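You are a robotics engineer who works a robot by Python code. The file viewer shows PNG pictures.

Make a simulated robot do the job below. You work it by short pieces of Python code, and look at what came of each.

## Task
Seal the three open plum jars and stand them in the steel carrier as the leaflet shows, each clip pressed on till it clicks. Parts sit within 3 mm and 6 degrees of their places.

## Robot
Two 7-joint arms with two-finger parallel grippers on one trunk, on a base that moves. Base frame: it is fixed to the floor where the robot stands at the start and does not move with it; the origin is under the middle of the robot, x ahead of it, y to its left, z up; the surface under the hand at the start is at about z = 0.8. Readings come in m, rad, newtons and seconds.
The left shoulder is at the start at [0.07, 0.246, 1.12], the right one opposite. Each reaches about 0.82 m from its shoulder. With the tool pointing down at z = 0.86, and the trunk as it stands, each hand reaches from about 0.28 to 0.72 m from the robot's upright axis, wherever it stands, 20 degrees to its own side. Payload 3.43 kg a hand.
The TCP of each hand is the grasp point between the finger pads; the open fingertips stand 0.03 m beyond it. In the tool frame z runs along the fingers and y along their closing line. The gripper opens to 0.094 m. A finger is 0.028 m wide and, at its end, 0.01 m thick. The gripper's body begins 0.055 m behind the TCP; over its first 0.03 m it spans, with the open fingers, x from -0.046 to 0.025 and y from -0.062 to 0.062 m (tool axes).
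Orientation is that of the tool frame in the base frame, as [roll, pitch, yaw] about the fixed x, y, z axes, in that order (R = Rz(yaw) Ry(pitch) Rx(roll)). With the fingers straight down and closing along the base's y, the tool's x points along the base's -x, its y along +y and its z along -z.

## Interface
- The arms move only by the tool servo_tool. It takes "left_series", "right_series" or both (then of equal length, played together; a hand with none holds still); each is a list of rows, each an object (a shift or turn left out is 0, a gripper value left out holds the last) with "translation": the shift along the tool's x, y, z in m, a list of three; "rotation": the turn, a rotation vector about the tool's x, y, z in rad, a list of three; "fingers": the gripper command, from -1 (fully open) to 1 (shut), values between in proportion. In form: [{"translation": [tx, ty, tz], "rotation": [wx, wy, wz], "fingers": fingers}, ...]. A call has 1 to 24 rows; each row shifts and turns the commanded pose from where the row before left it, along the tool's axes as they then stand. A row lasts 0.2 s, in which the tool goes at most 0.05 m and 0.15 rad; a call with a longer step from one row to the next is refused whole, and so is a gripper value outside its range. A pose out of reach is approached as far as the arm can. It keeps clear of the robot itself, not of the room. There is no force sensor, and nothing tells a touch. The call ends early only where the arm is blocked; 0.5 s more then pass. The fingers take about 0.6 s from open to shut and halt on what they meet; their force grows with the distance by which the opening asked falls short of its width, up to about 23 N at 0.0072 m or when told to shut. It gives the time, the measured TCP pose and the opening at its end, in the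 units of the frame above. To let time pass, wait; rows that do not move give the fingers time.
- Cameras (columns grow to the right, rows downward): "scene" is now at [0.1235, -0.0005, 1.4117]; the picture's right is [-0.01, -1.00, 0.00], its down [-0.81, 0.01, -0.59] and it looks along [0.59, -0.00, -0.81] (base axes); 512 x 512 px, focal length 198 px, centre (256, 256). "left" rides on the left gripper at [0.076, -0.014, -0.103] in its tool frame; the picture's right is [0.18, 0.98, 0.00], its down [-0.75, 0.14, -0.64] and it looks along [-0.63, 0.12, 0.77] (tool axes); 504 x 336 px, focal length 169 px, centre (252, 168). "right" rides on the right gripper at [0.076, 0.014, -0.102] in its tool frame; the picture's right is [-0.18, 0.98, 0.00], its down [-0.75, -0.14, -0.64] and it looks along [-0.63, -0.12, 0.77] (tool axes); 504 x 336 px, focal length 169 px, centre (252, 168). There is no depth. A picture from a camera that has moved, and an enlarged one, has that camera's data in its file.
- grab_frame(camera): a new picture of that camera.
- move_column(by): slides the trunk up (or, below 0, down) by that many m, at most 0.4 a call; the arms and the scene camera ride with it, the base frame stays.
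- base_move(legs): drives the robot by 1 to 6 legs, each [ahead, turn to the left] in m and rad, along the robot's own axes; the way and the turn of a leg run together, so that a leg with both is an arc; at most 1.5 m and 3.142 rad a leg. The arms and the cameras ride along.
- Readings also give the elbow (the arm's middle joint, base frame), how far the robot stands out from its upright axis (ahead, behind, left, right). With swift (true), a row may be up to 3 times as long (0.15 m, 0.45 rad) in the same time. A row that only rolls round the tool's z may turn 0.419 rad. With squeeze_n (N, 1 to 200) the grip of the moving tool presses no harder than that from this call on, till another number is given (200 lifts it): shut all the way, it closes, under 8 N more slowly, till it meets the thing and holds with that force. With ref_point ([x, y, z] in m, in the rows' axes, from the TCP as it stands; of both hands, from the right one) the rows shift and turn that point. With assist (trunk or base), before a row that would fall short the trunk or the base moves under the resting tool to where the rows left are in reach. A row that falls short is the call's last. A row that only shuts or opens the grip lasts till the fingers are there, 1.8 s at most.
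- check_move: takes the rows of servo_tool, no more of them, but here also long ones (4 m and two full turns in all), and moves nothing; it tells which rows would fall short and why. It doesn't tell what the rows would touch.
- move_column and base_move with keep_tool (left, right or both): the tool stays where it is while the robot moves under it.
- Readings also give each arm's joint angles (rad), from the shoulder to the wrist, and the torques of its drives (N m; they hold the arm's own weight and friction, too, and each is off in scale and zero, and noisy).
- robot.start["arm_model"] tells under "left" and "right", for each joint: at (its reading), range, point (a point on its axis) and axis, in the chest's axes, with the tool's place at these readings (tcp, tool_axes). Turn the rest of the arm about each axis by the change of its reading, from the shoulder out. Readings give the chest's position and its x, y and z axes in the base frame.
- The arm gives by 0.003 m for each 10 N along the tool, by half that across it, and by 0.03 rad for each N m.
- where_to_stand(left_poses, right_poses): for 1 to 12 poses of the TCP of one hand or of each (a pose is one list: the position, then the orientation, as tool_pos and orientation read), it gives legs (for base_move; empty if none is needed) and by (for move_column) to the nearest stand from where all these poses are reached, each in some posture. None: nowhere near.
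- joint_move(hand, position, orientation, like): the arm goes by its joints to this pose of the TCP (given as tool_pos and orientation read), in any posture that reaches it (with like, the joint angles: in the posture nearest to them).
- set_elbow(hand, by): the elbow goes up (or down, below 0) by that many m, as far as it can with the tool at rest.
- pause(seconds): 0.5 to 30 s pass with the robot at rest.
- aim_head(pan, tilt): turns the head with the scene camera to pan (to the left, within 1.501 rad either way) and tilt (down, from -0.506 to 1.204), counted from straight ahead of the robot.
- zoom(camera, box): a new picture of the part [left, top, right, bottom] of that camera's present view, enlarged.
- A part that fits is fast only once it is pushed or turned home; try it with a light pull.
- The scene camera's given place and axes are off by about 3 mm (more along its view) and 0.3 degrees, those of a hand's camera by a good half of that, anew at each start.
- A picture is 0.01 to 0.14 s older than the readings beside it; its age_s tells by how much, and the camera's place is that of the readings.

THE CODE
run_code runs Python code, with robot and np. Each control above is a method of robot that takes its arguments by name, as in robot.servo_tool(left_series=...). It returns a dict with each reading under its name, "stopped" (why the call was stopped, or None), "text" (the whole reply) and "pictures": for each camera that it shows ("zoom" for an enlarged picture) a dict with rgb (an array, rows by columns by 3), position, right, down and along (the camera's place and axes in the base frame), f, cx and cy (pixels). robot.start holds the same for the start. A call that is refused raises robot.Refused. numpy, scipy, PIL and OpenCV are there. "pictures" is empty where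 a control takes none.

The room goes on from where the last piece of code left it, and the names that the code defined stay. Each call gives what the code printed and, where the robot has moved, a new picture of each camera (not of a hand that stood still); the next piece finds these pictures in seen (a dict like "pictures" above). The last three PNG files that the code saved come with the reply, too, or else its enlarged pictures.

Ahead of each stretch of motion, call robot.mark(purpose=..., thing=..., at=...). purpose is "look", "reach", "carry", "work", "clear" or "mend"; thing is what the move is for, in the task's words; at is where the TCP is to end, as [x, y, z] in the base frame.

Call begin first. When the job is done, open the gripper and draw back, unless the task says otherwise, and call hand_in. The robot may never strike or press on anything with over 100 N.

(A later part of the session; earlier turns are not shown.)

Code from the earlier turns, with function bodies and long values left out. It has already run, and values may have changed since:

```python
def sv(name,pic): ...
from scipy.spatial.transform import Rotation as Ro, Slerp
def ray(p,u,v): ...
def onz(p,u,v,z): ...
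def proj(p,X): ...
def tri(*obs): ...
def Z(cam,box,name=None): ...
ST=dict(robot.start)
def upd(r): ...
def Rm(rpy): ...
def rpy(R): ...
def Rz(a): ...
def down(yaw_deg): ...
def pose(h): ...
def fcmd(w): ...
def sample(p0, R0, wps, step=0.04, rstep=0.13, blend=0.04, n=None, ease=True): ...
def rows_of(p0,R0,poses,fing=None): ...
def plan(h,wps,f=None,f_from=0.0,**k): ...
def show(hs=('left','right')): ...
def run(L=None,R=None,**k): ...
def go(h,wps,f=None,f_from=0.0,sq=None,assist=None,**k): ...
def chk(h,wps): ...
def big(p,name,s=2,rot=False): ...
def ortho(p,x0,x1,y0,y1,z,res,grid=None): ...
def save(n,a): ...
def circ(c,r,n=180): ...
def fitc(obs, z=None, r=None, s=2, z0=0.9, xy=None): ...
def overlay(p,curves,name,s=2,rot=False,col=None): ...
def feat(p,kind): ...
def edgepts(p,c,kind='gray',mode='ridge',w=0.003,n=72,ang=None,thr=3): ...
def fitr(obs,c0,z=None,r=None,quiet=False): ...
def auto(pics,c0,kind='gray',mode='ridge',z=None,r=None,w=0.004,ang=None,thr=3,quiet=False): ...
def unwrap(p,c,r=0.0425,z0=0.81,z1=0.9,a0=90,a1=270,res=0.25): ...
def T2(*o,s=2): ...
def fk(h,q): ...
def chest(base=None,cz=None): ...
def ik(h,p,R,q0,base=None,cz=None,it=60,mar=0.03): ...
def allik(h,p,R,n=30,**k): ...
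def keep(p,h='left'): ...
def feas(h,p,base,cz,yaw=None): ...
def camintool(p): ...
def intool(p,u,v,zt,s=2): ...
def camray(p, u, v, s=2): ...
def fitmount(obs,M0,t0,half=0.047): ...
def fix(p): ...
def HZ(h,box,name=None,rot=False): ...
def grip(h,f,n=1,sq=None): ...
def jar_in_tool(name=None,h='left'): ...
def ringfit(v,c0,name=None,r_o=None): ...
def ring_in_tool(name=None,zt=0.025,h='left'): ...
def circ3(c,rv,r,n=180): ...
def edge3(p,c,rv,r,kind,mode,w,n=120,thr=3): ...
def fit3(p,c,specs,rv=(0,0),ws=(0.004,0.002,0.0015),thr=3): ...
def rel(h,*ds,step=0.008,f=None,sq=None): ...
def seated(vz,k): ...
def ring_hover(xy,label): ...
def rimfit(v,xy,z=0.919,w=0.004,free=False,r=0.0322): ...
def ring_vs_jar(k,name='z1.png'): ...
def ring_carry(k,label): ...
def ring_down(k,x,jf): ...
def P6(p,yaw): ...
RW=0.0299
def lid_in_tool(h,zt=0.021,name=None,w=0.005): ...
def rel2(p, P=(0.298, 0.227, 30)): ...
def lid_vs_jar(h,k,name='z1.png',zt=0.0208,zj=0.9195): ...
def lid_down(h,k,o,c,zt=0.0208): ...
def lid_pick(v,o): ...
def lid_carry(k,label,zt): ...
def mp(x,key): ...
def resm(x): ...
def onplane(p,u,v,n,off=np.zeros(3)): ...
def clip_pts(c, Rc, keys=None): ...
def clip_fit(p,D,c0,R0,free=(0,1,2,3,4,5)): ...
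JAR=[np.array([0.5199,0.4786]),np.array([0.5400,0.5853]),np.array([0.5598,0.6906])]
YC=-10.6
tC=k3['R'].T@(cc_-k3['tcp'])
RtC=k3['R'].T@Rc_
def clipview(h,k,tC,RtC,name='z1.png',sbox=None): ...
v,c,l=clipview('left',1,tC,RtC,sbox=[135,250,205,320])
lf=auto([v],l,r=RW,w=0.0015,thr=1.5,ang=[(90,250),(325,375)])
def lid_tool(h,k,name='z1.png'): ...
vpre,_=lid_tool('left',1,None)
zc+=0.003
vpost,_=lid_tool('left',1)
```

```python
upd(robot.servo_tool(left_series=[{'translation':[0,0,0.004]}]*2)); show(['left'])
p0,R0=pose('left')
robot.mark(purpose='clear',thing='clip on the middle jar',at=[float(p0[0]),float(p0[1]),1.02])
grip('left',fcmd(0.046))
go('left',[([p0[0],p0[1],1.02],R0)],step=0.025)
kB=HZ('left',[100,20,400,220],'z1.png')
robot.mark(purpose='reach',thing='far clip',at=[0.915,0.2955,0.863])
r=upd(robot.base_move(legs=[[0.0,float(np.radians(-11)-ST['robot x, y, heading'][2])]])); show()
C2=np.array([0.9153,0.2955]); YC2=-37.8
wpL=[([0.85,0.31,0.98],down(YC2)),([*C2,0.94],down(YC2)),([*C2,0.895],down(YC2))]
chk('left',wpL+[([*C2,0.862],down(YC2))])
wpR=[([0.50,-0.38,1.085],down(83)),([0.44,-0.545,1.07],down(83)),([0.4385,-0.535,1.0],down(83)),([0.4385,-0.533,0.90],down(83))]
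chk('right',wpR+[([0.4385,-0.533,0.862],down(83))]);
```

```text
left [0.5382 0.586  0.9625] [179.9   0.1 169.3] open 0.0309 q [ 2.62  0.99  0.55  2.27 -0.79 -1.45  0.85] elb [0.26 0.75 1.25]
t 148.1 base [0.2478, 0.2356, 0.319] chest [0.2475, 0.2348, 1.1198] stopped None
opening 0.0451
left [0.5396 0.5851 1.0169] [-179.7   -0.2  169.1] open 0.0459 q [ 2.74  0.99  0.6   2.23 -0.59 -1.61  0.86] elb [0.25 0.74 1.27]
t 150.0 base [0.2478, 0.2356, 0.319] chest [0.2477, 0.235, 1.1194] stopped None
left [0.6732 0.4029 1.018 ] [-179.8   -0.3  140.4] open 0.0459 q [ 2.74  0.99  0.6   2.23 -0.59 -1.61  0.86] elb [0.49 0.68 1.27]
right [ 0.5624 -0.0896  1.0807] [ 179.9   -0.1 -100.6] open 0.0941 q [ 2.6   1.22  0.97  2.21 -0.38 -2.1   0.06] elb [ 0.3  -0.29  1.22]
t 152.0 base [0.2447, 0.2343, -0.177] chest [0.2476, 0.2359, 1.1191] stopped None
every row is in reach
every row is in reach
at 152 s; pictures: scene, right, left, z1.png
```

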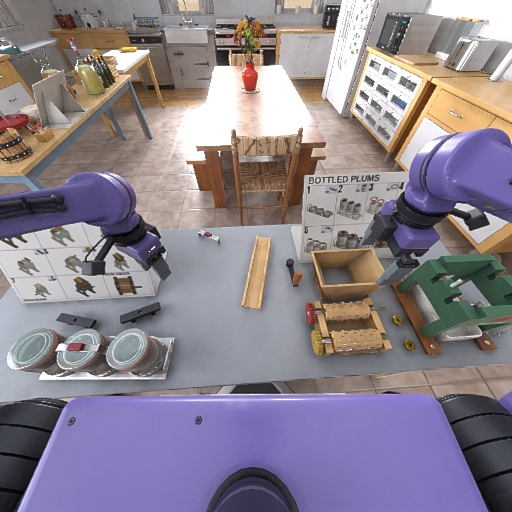

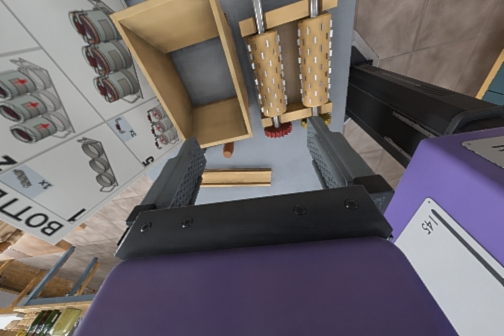

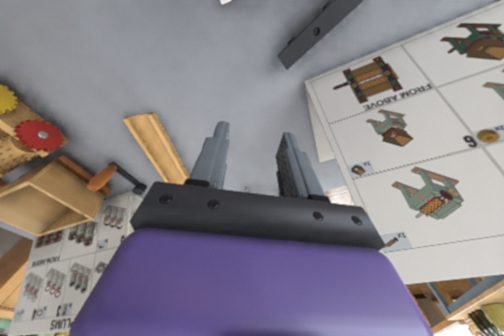

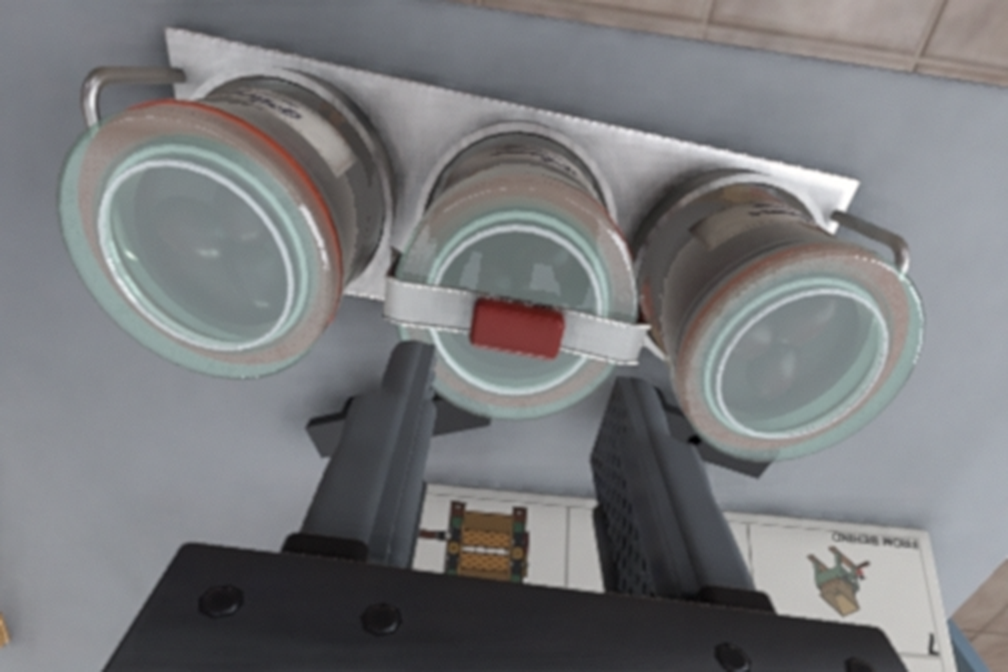

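```python
robot.mark(purpose='reach',thing='far clip',at=[0.915,0.2955,0.863])
go('left',wpL,blend=0.03)
k4=HZ('left',[185,75,320,165],'z2.png')
overlay(k4,[clip_pts(np.array([*C2,0.8415]),Rz(np.radians(52.2)))],'z1.png');
```

```text
left [0.9125 0.2928 0.8937] [-180.     0.1  142.2] open 0.0459 q [ 1.86  0.27  0.82  0.98 -0.51 -1.44  0.42] elb [0.64 0.47 1.18]
t 154.5 base [0.2447, 0.2343, -0.177] chest [0.248, 0.2358, 1.1191] stopped None
at 154 s; pictures: scene, left, z2.png, z1.png
```

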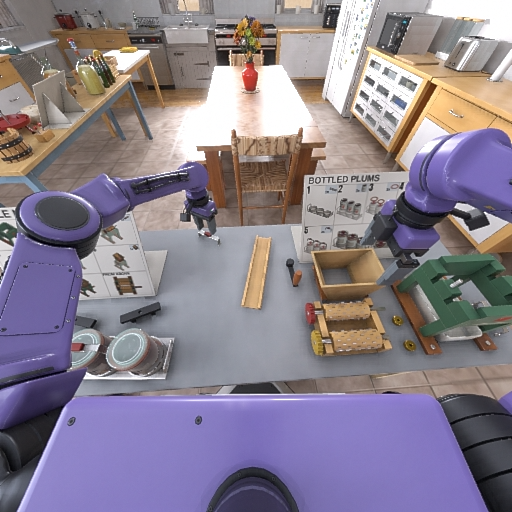

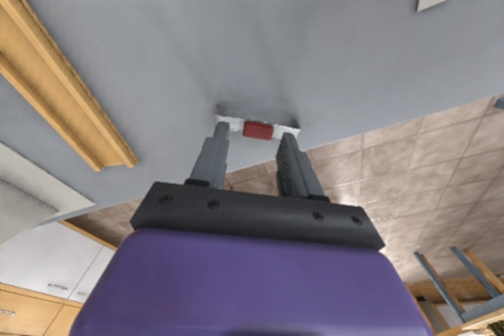

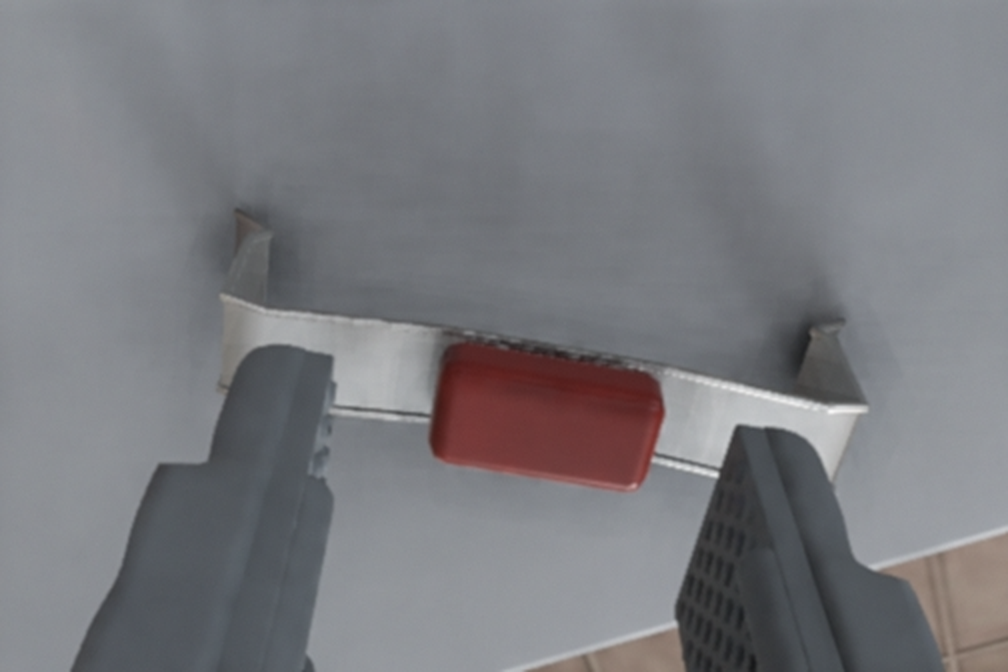

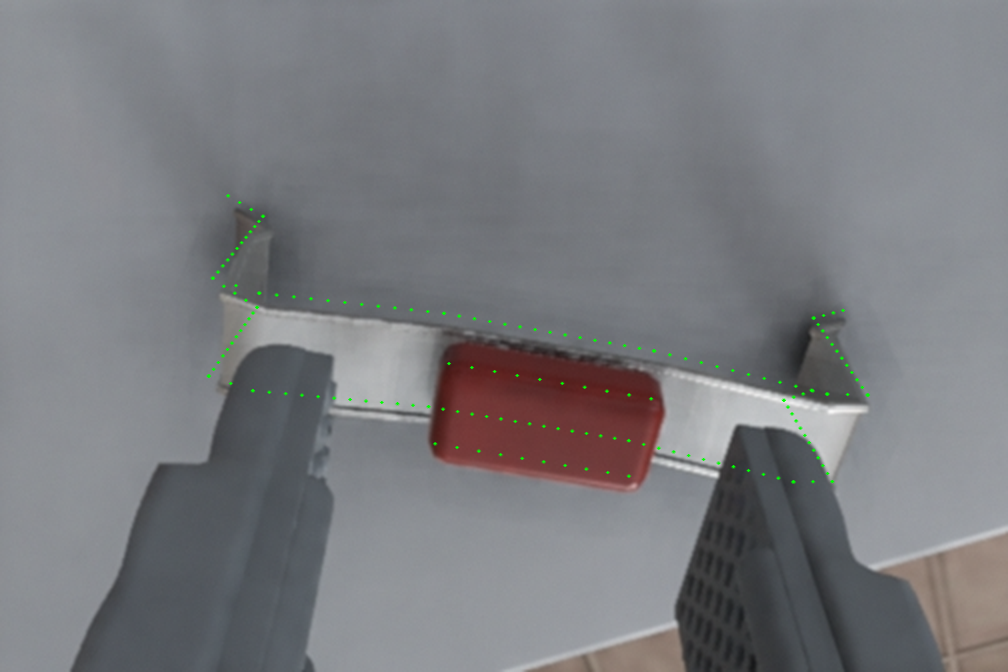

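```python
D={('ft',-1,1):(236,210),('kn',-1,1):(271,234),('sh',-1,1):(221,296),('sh',-1,-1):(219,388),('bd',-1,1):(265,310),('sh',1,1):(867,409),('ft',1,1):(845,322),('kn',1,1):(811,330),('bd',1,1):(830,409)}
a_,b_=clip_fit(k4,D,np.array([*C2,0.8415]),Rz(np.radians(52.2)),free=(0,1,2,5))
a2,b2=clip_fit(k4,D,np.array([*C2,0.8408]),Rz(np.radians(52.2)),free=(0,1,5))
a_=(a_+a2)/2; yw=np.degrees(rpy(b_))[2]-90
p0,_=pose('left'); d=a_+[0,0,0.0218]-k4['tcp']; print(d)
go('left',[(p0+d*[1,1,0.4],down(yw)),(p0+d,down(yw))],step=0.012,blend=0.004,f=fcmd(0.040))
k5=HZ('left',[180,80,330,180]); overlay(k5,[clip_pts(a_,b_)],'z1.png'); print(k5['R'].T@(a_-k5['tcp']))
```

```text
clip top [0.9179 0.2949 0.8406] rpy [ 0.   0.  52.3] rms 0.20
clip top [0.9178 0.2949 0.8408] rpy [ 0.   0.  52.3] rms 0.20
[ 0.0057  0.0017 -0.0299]
left [0.9204 0.2971 0.865 ] [180.    0.1 142.2] open 0.0401 q [ 1.8   0.25  0.8   0.91 -0.52 -1.41  0.37] elb [0.65 0.47 1.16]
t 155.6 base [0.2447, 0.2343, -0.177] chest [0.2481, 0.2358, 1.1191] stopped None
[-0.     -0.003   0.0235]
at 156 s; pictures: scene, left, z1.png
```

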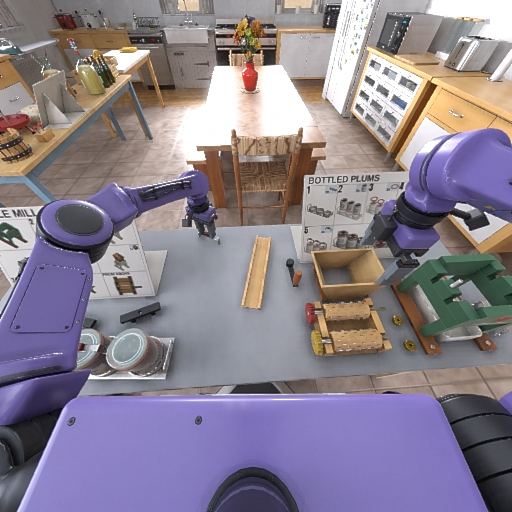

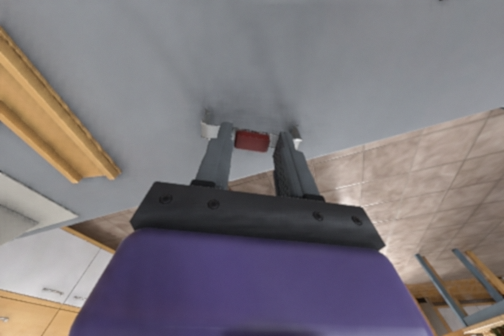

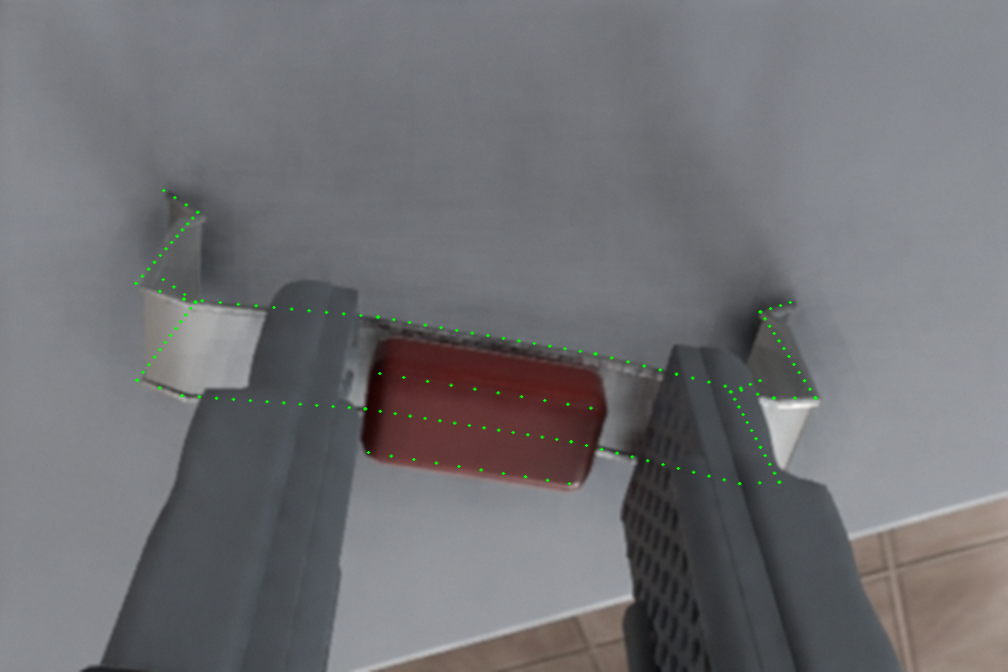

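```python
upd(robot.servo_tool(left_series=[{'translation':[0,-0.002,0.0015]},{'fingers':1.0}])); show(['left'])
p0,R0=pose('left')
robot.mark(purpose='carry',thing='far clip',at=[float(JAR[2][0]),float(JAR[2][1]),0.997])
if 0.024<ST['left_opening']<0.034:
    go('left',[([p0[0],p0[1],0.93],R0),([0.80,0.34,1.02],down(-39)),([0.675,0.405,1.03],down(-39))],blend=0.03)
    k6=HZ('left',[175,72,335,179]); overlay(k6,[clip_pts(k6['tcp']+k6['R']@tC,k6['R']@RtC)],'z2.png')
    C3=np.array([0.4385,-0.5215,0.8408]); RT=down(83)@Ro.from_euler('y',-6,degrees=True).as_matrix()
    def tcp3(C3,RT): return C3+[0,0,-0.004]-RT@[-0.003,0,0.0262]
    T3=tcp3(C3,RT); zt_=RT[:,2]; print(T3,zt_)
    wpR=[([0.50,-0.38,1.085],down(83)),(T3-zt_*0.21+[0,-0.008,0],RT),(T3-zt_*0.12+[0,-0.008,0],RT),(T3-zt_*0.05+[0,-0.006,0],RT)]
    c=chk('right',wpR+[(T3,RT)])
    if 'every row' in c['text']:
        robot.mark(purpose='reach',thing='clip beside the apple mill',at=[float(x) for x in T3])
        go('right',wpR,f=fcmd(0.046),blend=0.025)
        k7=HZ('right',[170,60,335,170]); overlay(k7,[clip_pts(C3,Rz(np.radians(173)))],'z1.png')
        k7s=Z('scene',[452,280,512,340]); big(k7s,'z3.png')
```

```text
left [0.9185 0.2954 0.8634] [-180.     0.1  142.2] open 0.031 q [ 1.8   0.25  0.8   0.92 -0.52 -1.4   0.37] elb [0.65 0.46 1.16]
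t 156.3 base [0.2447, 0.2343, -0.177] chest [0.2479, 0.2359, 1.1191] stopped None
left [0.6751 0.4038 1.0321] [-180.     0.2  141.3] open 0.031 q [ 2.74  1.01  0.63  2.21 -0.55 -1.67  0.89] elb [0.49 0.68 1.27]
t 159.1 base [0.2447, 0.2343, -0.177] chest [0.2483, 0.2358, 1.1193] stopped None
[ 0.4378 -0.5272  0.8625] [ 0.0127  0.1037 -0.9945]
every row is in reach
right [ 0.438  -0.5392  0.9124] [179.9   6.  -96.9] open 0.0457 q [ 1.94  1.7   1.21  1.1  -0.88 -1.97 -1.57] elb [ 0.22 -0.3   1.11]
t 163.3 base [0.2447, 0.2343, -0.177] chest [0.2479, 0.2345, 1.1205] stopped None
at 163 s; pictures: scene, right, left, z2.png, z1.png, z3.png
```

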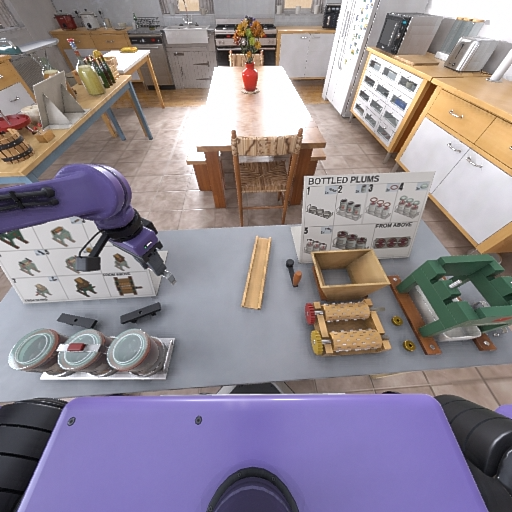

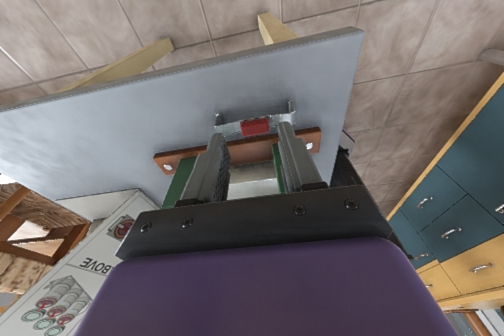

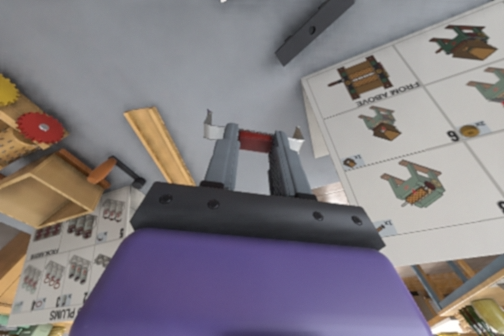

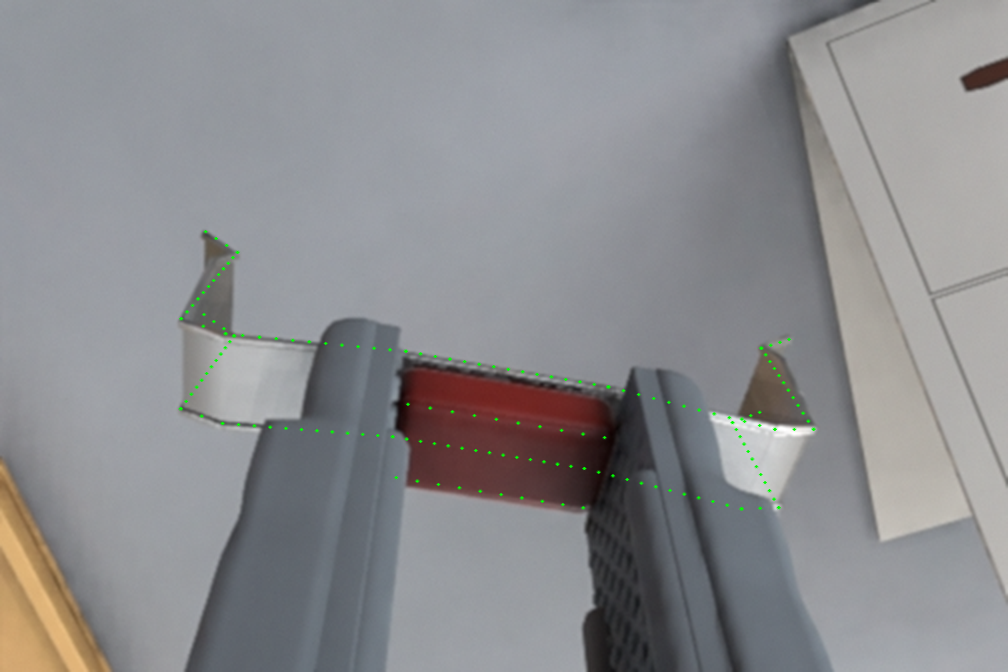

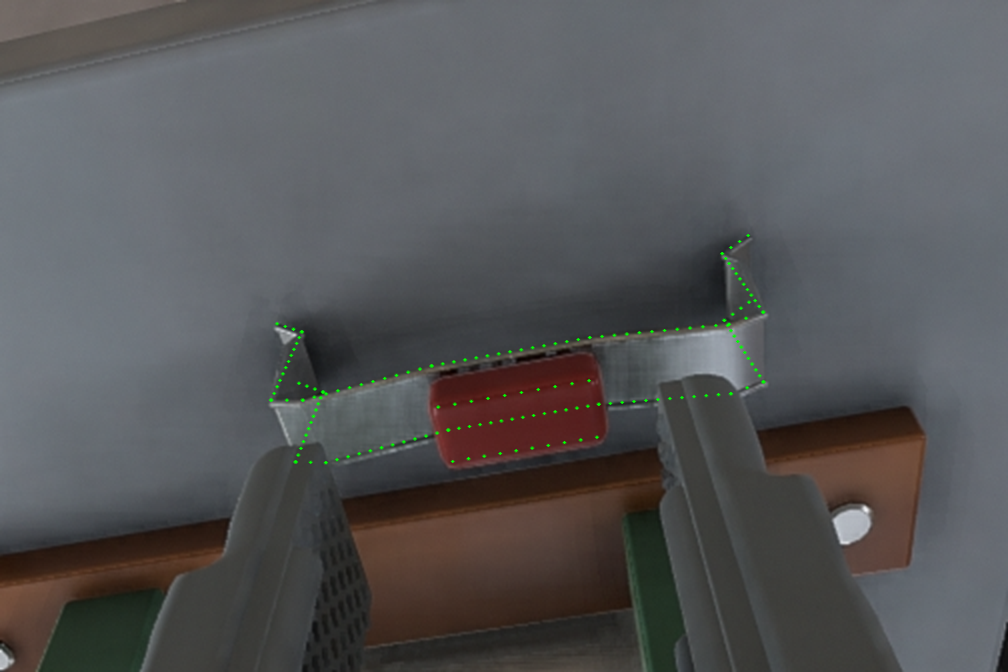

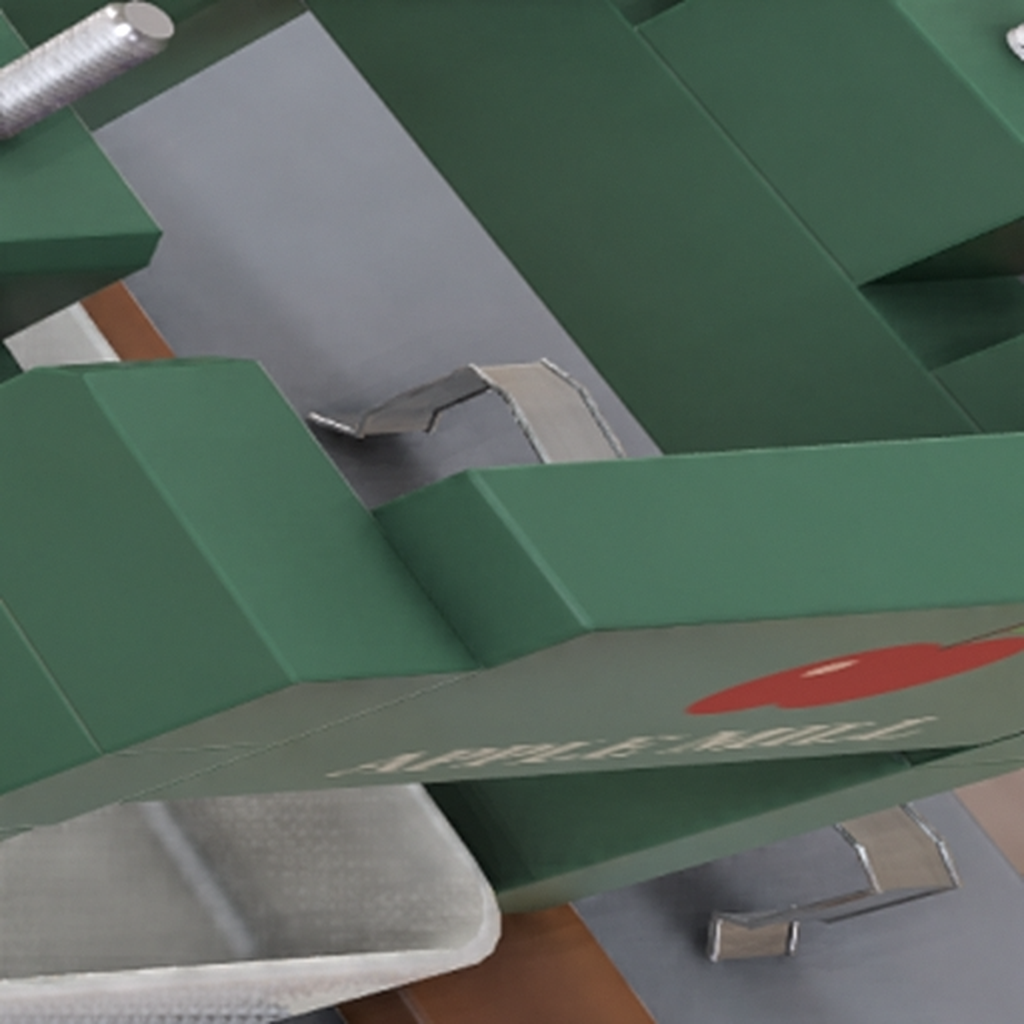

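```python
D={('ft',-1,1):(275,329),('kn',-1,1):(303,335),('sh',-1,1):(273,404),('bd',-1,1):(321,398),('sh',1,1):(767,317),('sh',1,-1):(767,384),('ft',1,1):(751,237),('kn',1,1):(724,257),('bd',1,1):(731,326)}
a_,b_=clip_fit(k7,D,C3,Rz(np.radians(173)),free=(0,1,2,5))
a2,b2=clip_fit(k7,D,C3,Rz(np.radians(173)),free=(0,1,5)); a_=(a_+a2)/2
RT=down(np.degrees(rpy(b_))[2]%360-90)@Ro.from_euler('y',-6,degrees=True).as_matrix()
T3=tcp3(a_,RT); p0,_=pose('right'); e=p0-k7['tcp']; print(T3)
go('right',[(T3+e-RT[:,2]*0.022,RT),(T3+e,RT)],step=0.012,blend=0.005,f=fcmd(0.040))
k8=HZ('right',[175,75,335,182],'z2.png'); overlay(k8,[clip_pts(a_,b_)],'z1.png'); print(k8['R'].T@(a_-k8['tcp']),ST['right_joint torques'])
```

```text
clip top [ 0.438  -0.5206  0.8406] rpy [  0.    0.  173.1] rms 0.63
clip top [ 0.438  -0.5207  0.8408] rpy [  0.    0.  173.1] rms 0.63
[ 0.4373 -0.5264  0.8624]
right [ 0.4371 -0.5262  0.8641] [-180.     6.   -96.9] open 0.0394 q [ 1.9   1.71  1.1   1.15 -0.91 -1.78 -1.64] elb [ 0.21 -0.3   1.1 ]
t 164.8 base [0.2447, 0.2343, -0.177] chest [0.2477, 0.235, 1.1205] stopped None
[-0.0033 -0.0003  0.024 ] [5.44, -7.11, 9.39, -0.56, 0.2, 0.17, -0.13]
at 165 s; pictures: scene, right, z2.png, z1.png
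```

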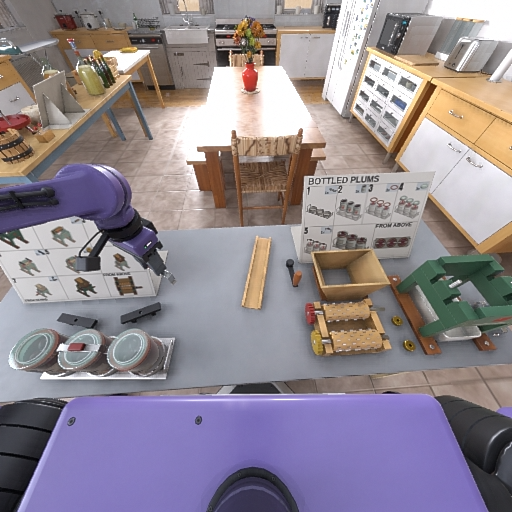

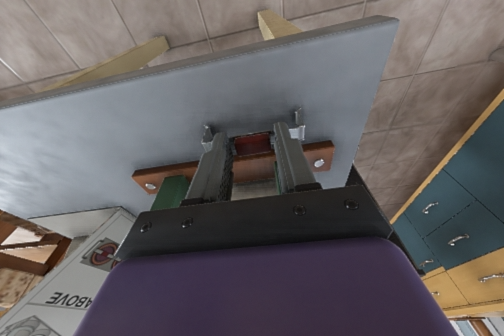

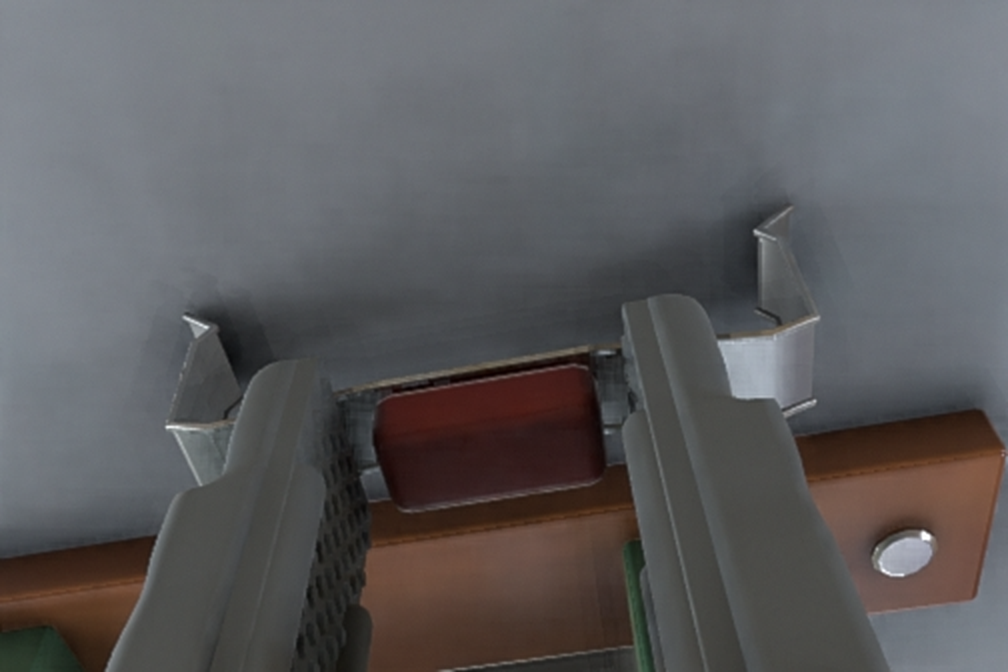

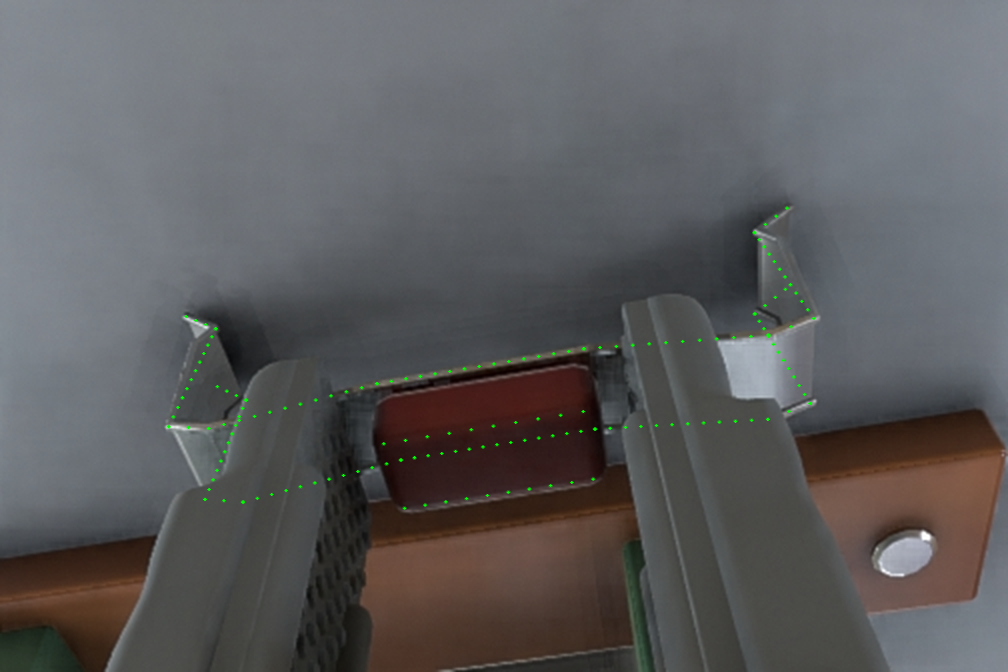

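```python
upd(robot.servo_tool(right_series=[{'translation':[0,0,0.0013]},{'fingers':1.0}])); show(['right'])
p0,R0=pose('right')
wpR=[(p0-RT[:,2]*0.14+[0,-0.004,0],RT),(p0-RT[:,2]*0.24+[0,-0.002,0],RT),([0.53,-0.33,1.105],Rz(np.radians(15))@RT),([0.62,0.0,1.08],Rz(np.radians(45))@RT)]
c=chk('right',wpR)
if 0.024<ST['right_opening']<0.034 and 'every row' in c['text']:
    robot.mark(purpose='carry',thing='clip from beside the apple mill',at=[float(JAR[0][0]),float(JAR[0][1]),0.997])
    go('right',wpR,blend=0.03)
    k9=HZ('right',[175,75,335,182],'z2.png')
    r=upd(robot.base_move(legs=[[0.0,float(np.radians(20)-ST['robot x, y, heading'][2])]])); show()
    wpL=[([JAR[2][0],JAR[2][1]-0.005,1.02],down(YC)),([*JAR[2],0.998],down(YC))]
    chk('left',wpL+[([*JAR[2],0.95],down(YC))])
    RA=Rz(np.radians(169.4-83.1))@RT
    chk('right',[([0.57,0.40,1.05],RA),([*JAR[0],1.02],RA),([*JAR[0],0.95],RA)])
```

```text
right [ 0.437  -0.5269  0.8643] [180.    5.8 -96.9] open 0.0309 q [ 1.9   1.72  1.1   1.16 -0.92 -1.78 -1.64] elb [ 0.21 -0.3   1.1 ]
t 165.5 base [0.2447, 0.2343, -0.177] chest [0.2467, 0.2368, 1.1215] stopped None
right hand would fall short: row 3, 4 (row 3: joint 2, 3 at its end (1 is at the shoulder); short by 0.066 m and 0.07 rad; another posture of the arm reaches the last pose; with assist the robot looks for a place from which the rows are in reach)
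at 166 s; pictures: scene, right
```

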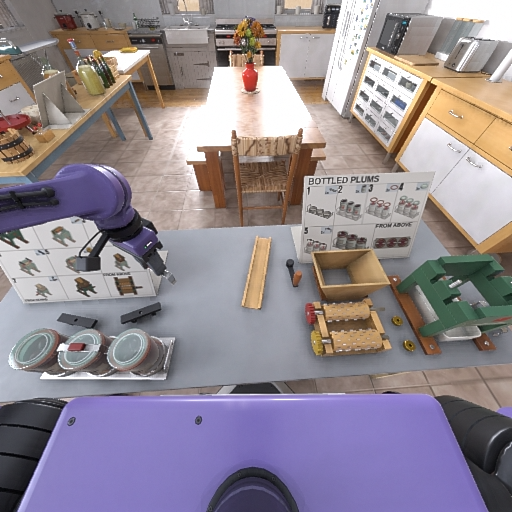

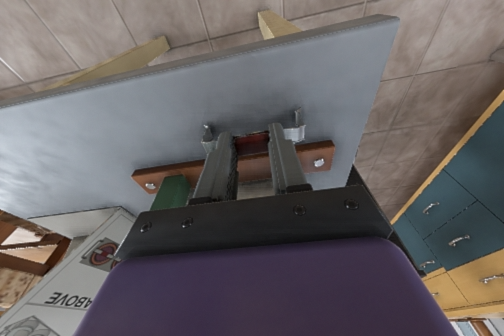

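```python
def rz(a): return Rz(np.radians(a))@RT
up=[(p0-RT[:,2]*0.14+[0,-0.004,0],RT)]
cands={
'a':up+[([0.46,-0.535,1.09],RT),([0.62,-0.42,1.10],rz(10)),([0.70,-0.15,1.10],rz(30)),([0.64,0.0,1.08],rz(45))],
'b':up+[([0.44,-0.55,1.08],RT),([0.55,-0.49,1.09],rz(10)),([0.66,-0.35,1.09],rz(20)),([0.68,-0.1,1.08],rz(35)),([0.62,0.0,1.08],rz(45))],
'c':up+[([0.44,-0.55,1.08],RT),([0.58,-0.51,1.08],rz(10)),([0.72,-0.35,1.08],rz(20)),([0.72,-0.1,1.06],rz(35)),([0.62,0.05,1.05],rz(45))],
'd':up+[([0.60,-0.51,1.04],rz(0)),([0.68,-0.42,1.07],rz(15)),([0.70,-0.1,1.06],rz(35)),([0.62,0.05,1.05],rz(45))]}
for k,w in cands.items():
    print(k); chk('right',w)
k9=HZ('right',[175,75,335,182],'z2.png')
```

```text
a
every row is in reach
b
every row is in reach
c
every row is in reach
d
every row is in reach
at 166 s; pictures: scene, z2.png
```

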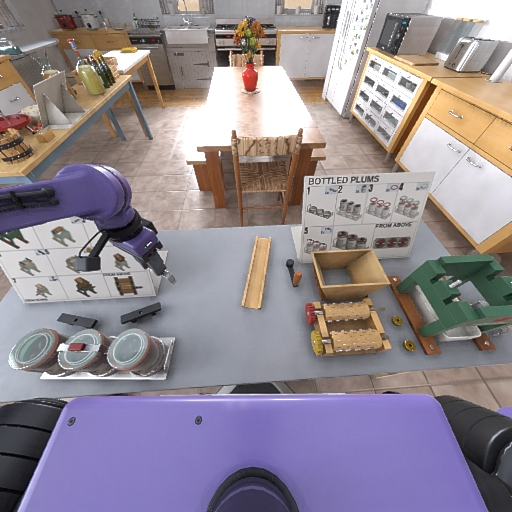

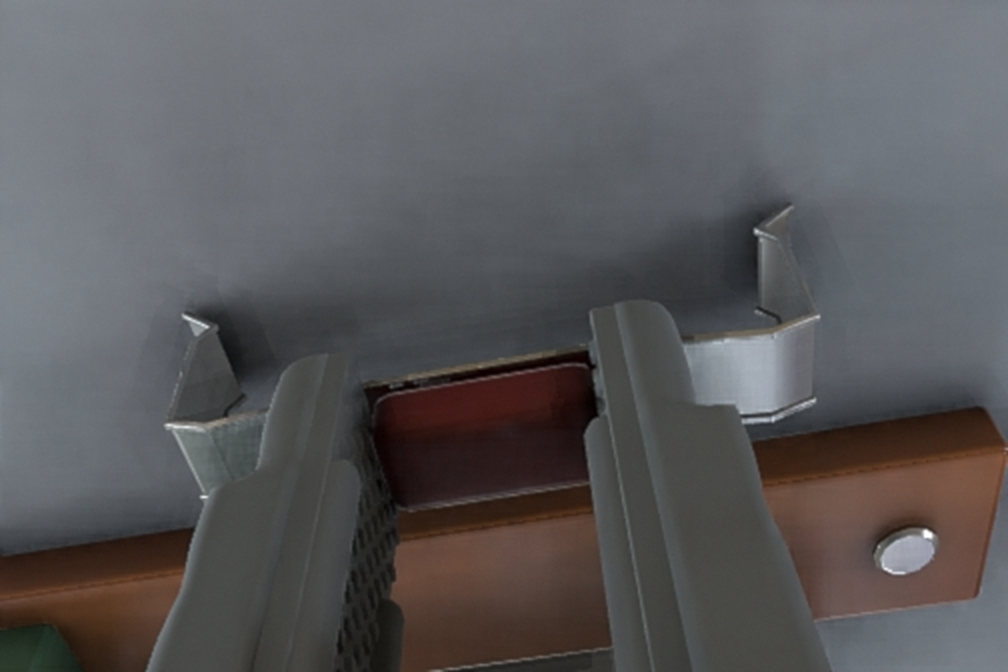

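```python
print(ST['right_joint torques'])
w=up+[([0.44,-0.55,1.085],RT),([0.55,-0.49,1.095],rz(10)),([0.66,-0.33,1.09],rz(22)),([0.67,-0.1,1.075],rz(38)),([0.62,0.02,1.06],rz(50))]
c=chk('right',w)
if 'every row' in c['text']:
    robot.mark(purpose='carry',thing='clip from beside the apple mill',at=[float(JAR[0][0]),float(JAR[0][1]),0.997])
    go('right',w,blend=0.04,step=0.042)
    k9=HZ('right',[175,75,335,182],'z2.png'); print(ST['stands out'])
    big(Z('scene',[385,235,512,362]),'z1.png')
```

```text
[5.36, -5.86, 8.46, 0.34, 0.47, 0.16, -0.05]
every row is in reach
right [0.6193 0.0193 1.058 ] [-179.9    6.1  -47.3] open 0.0309 q [ 1.93  0.88  1.55  2.02 -0.45 -2.06 -0.62] elb [ 0.43 -0.25  1.19]
t 170.7 base [0.2447, 0.2343, -0.177] chest [0.2477, 0.2363, 1.1215] stopped None
[0.491, 0.272, 0.56, 0.514]
at 171 s; pictures: scene, right, z2.png, z1.png
```

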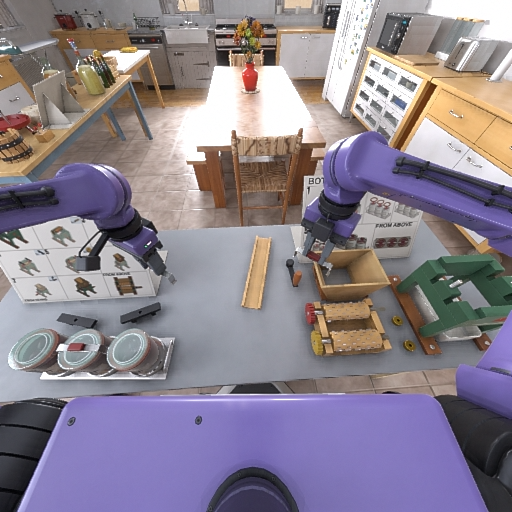

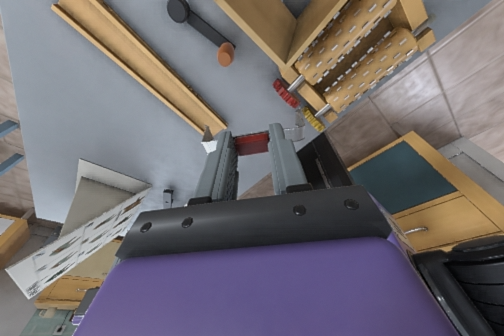

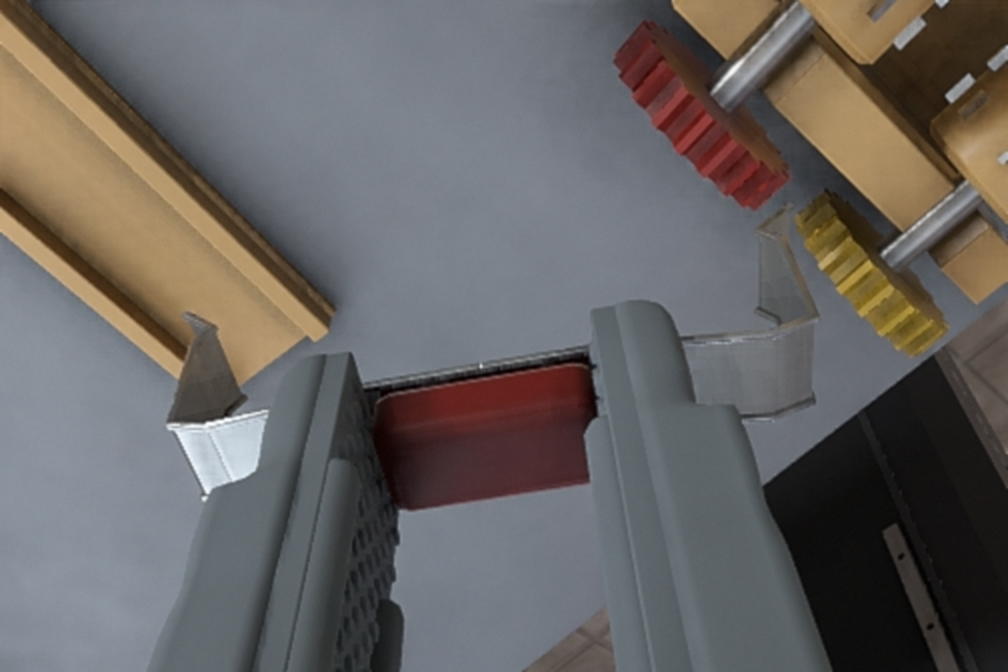

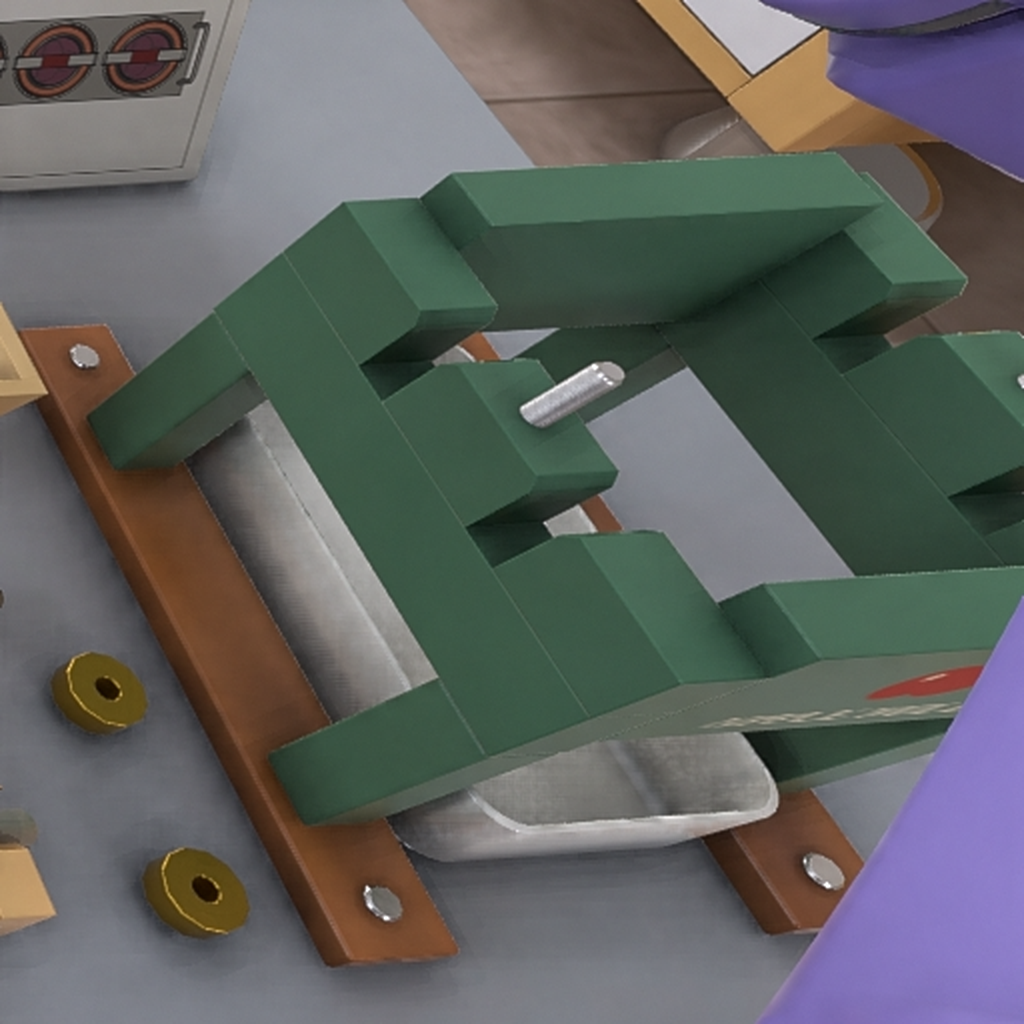

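```python
robot.mark(purpose='carry',thing='far clip',at=[float(JAR[2][0]),float(JAR[2][1]),0.997])
r=upd(robot.base_move(legs=[[0.0,float(np.radians(21)-ST['robot x, y, heading'][2])]])); show()
wpL=[([JAR[2][0],JAR[2][1]-0.008,1.022],down(YC)),([*JAR[2],0.998],down(YC))]
c=chk('left',wpL+[([*JAR[2],0.95],down(YC))])
RA=Rz(np.radians(169.4-83.1))@RT
if 'every row' in c['text']:
    go('left',wpL,blend=0.015,step=0.03)
    v,c,l=clipview('left',2,tC,RtC,sbox=[110,235,185,310]); big(v,'z3.png')
chk('right',[([0.57,0.40,1.05],RA),([*JAR[0],1.02],RA),([*JAR[0],0.95],RA)]);
```

```text
left [0.5253 0.6001 1.0327] [-180.     0.1  172.4] open 0.031 q [ 2.74  1.01  0.63  2.21 -0.56 -1.66  0.89] elb [0.22 0.74 1.26]
right [0.6762 0.2437 1.0598] [179.9   6.1 -15.7] open 0.0309 q [ 1.94  0.87  1.55  2.02 -0.44 -2.07 -0.63] elb [ 0.65 -0.09  1.2 ]
t 172.8 base [0.2484, 0.2366, 0.364] chest [0.2478, 0.236, 1.1215] stopped None
every row is in reach
left [0.5609 0.6905 0.9971] [179.9  -0.1 169.3] open 0.031 q [ 2.57  1.08  0.61  1.97 -0.7  -1.66  0.61] elb [0.23 0.76 1.24]
t 174.3 base [0.2484, 0.2366, 0.362] chest [0.2487, 0.2349, 1.1227] stopped None
circle [0.5619 0.6921 0.9246 0.0299] n [32] med mm 0.03
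clip top [0.5607 0.6908 0.9738] lid-clip along 0.0015 across -0.0006 torq [10.5, -6.34, 7.98, -2.86, 0.01, -0.01, 0.04]
every row is in reach
at 174 s; pictures: scene, right, left, z1.png, z2.png, z3.png
```

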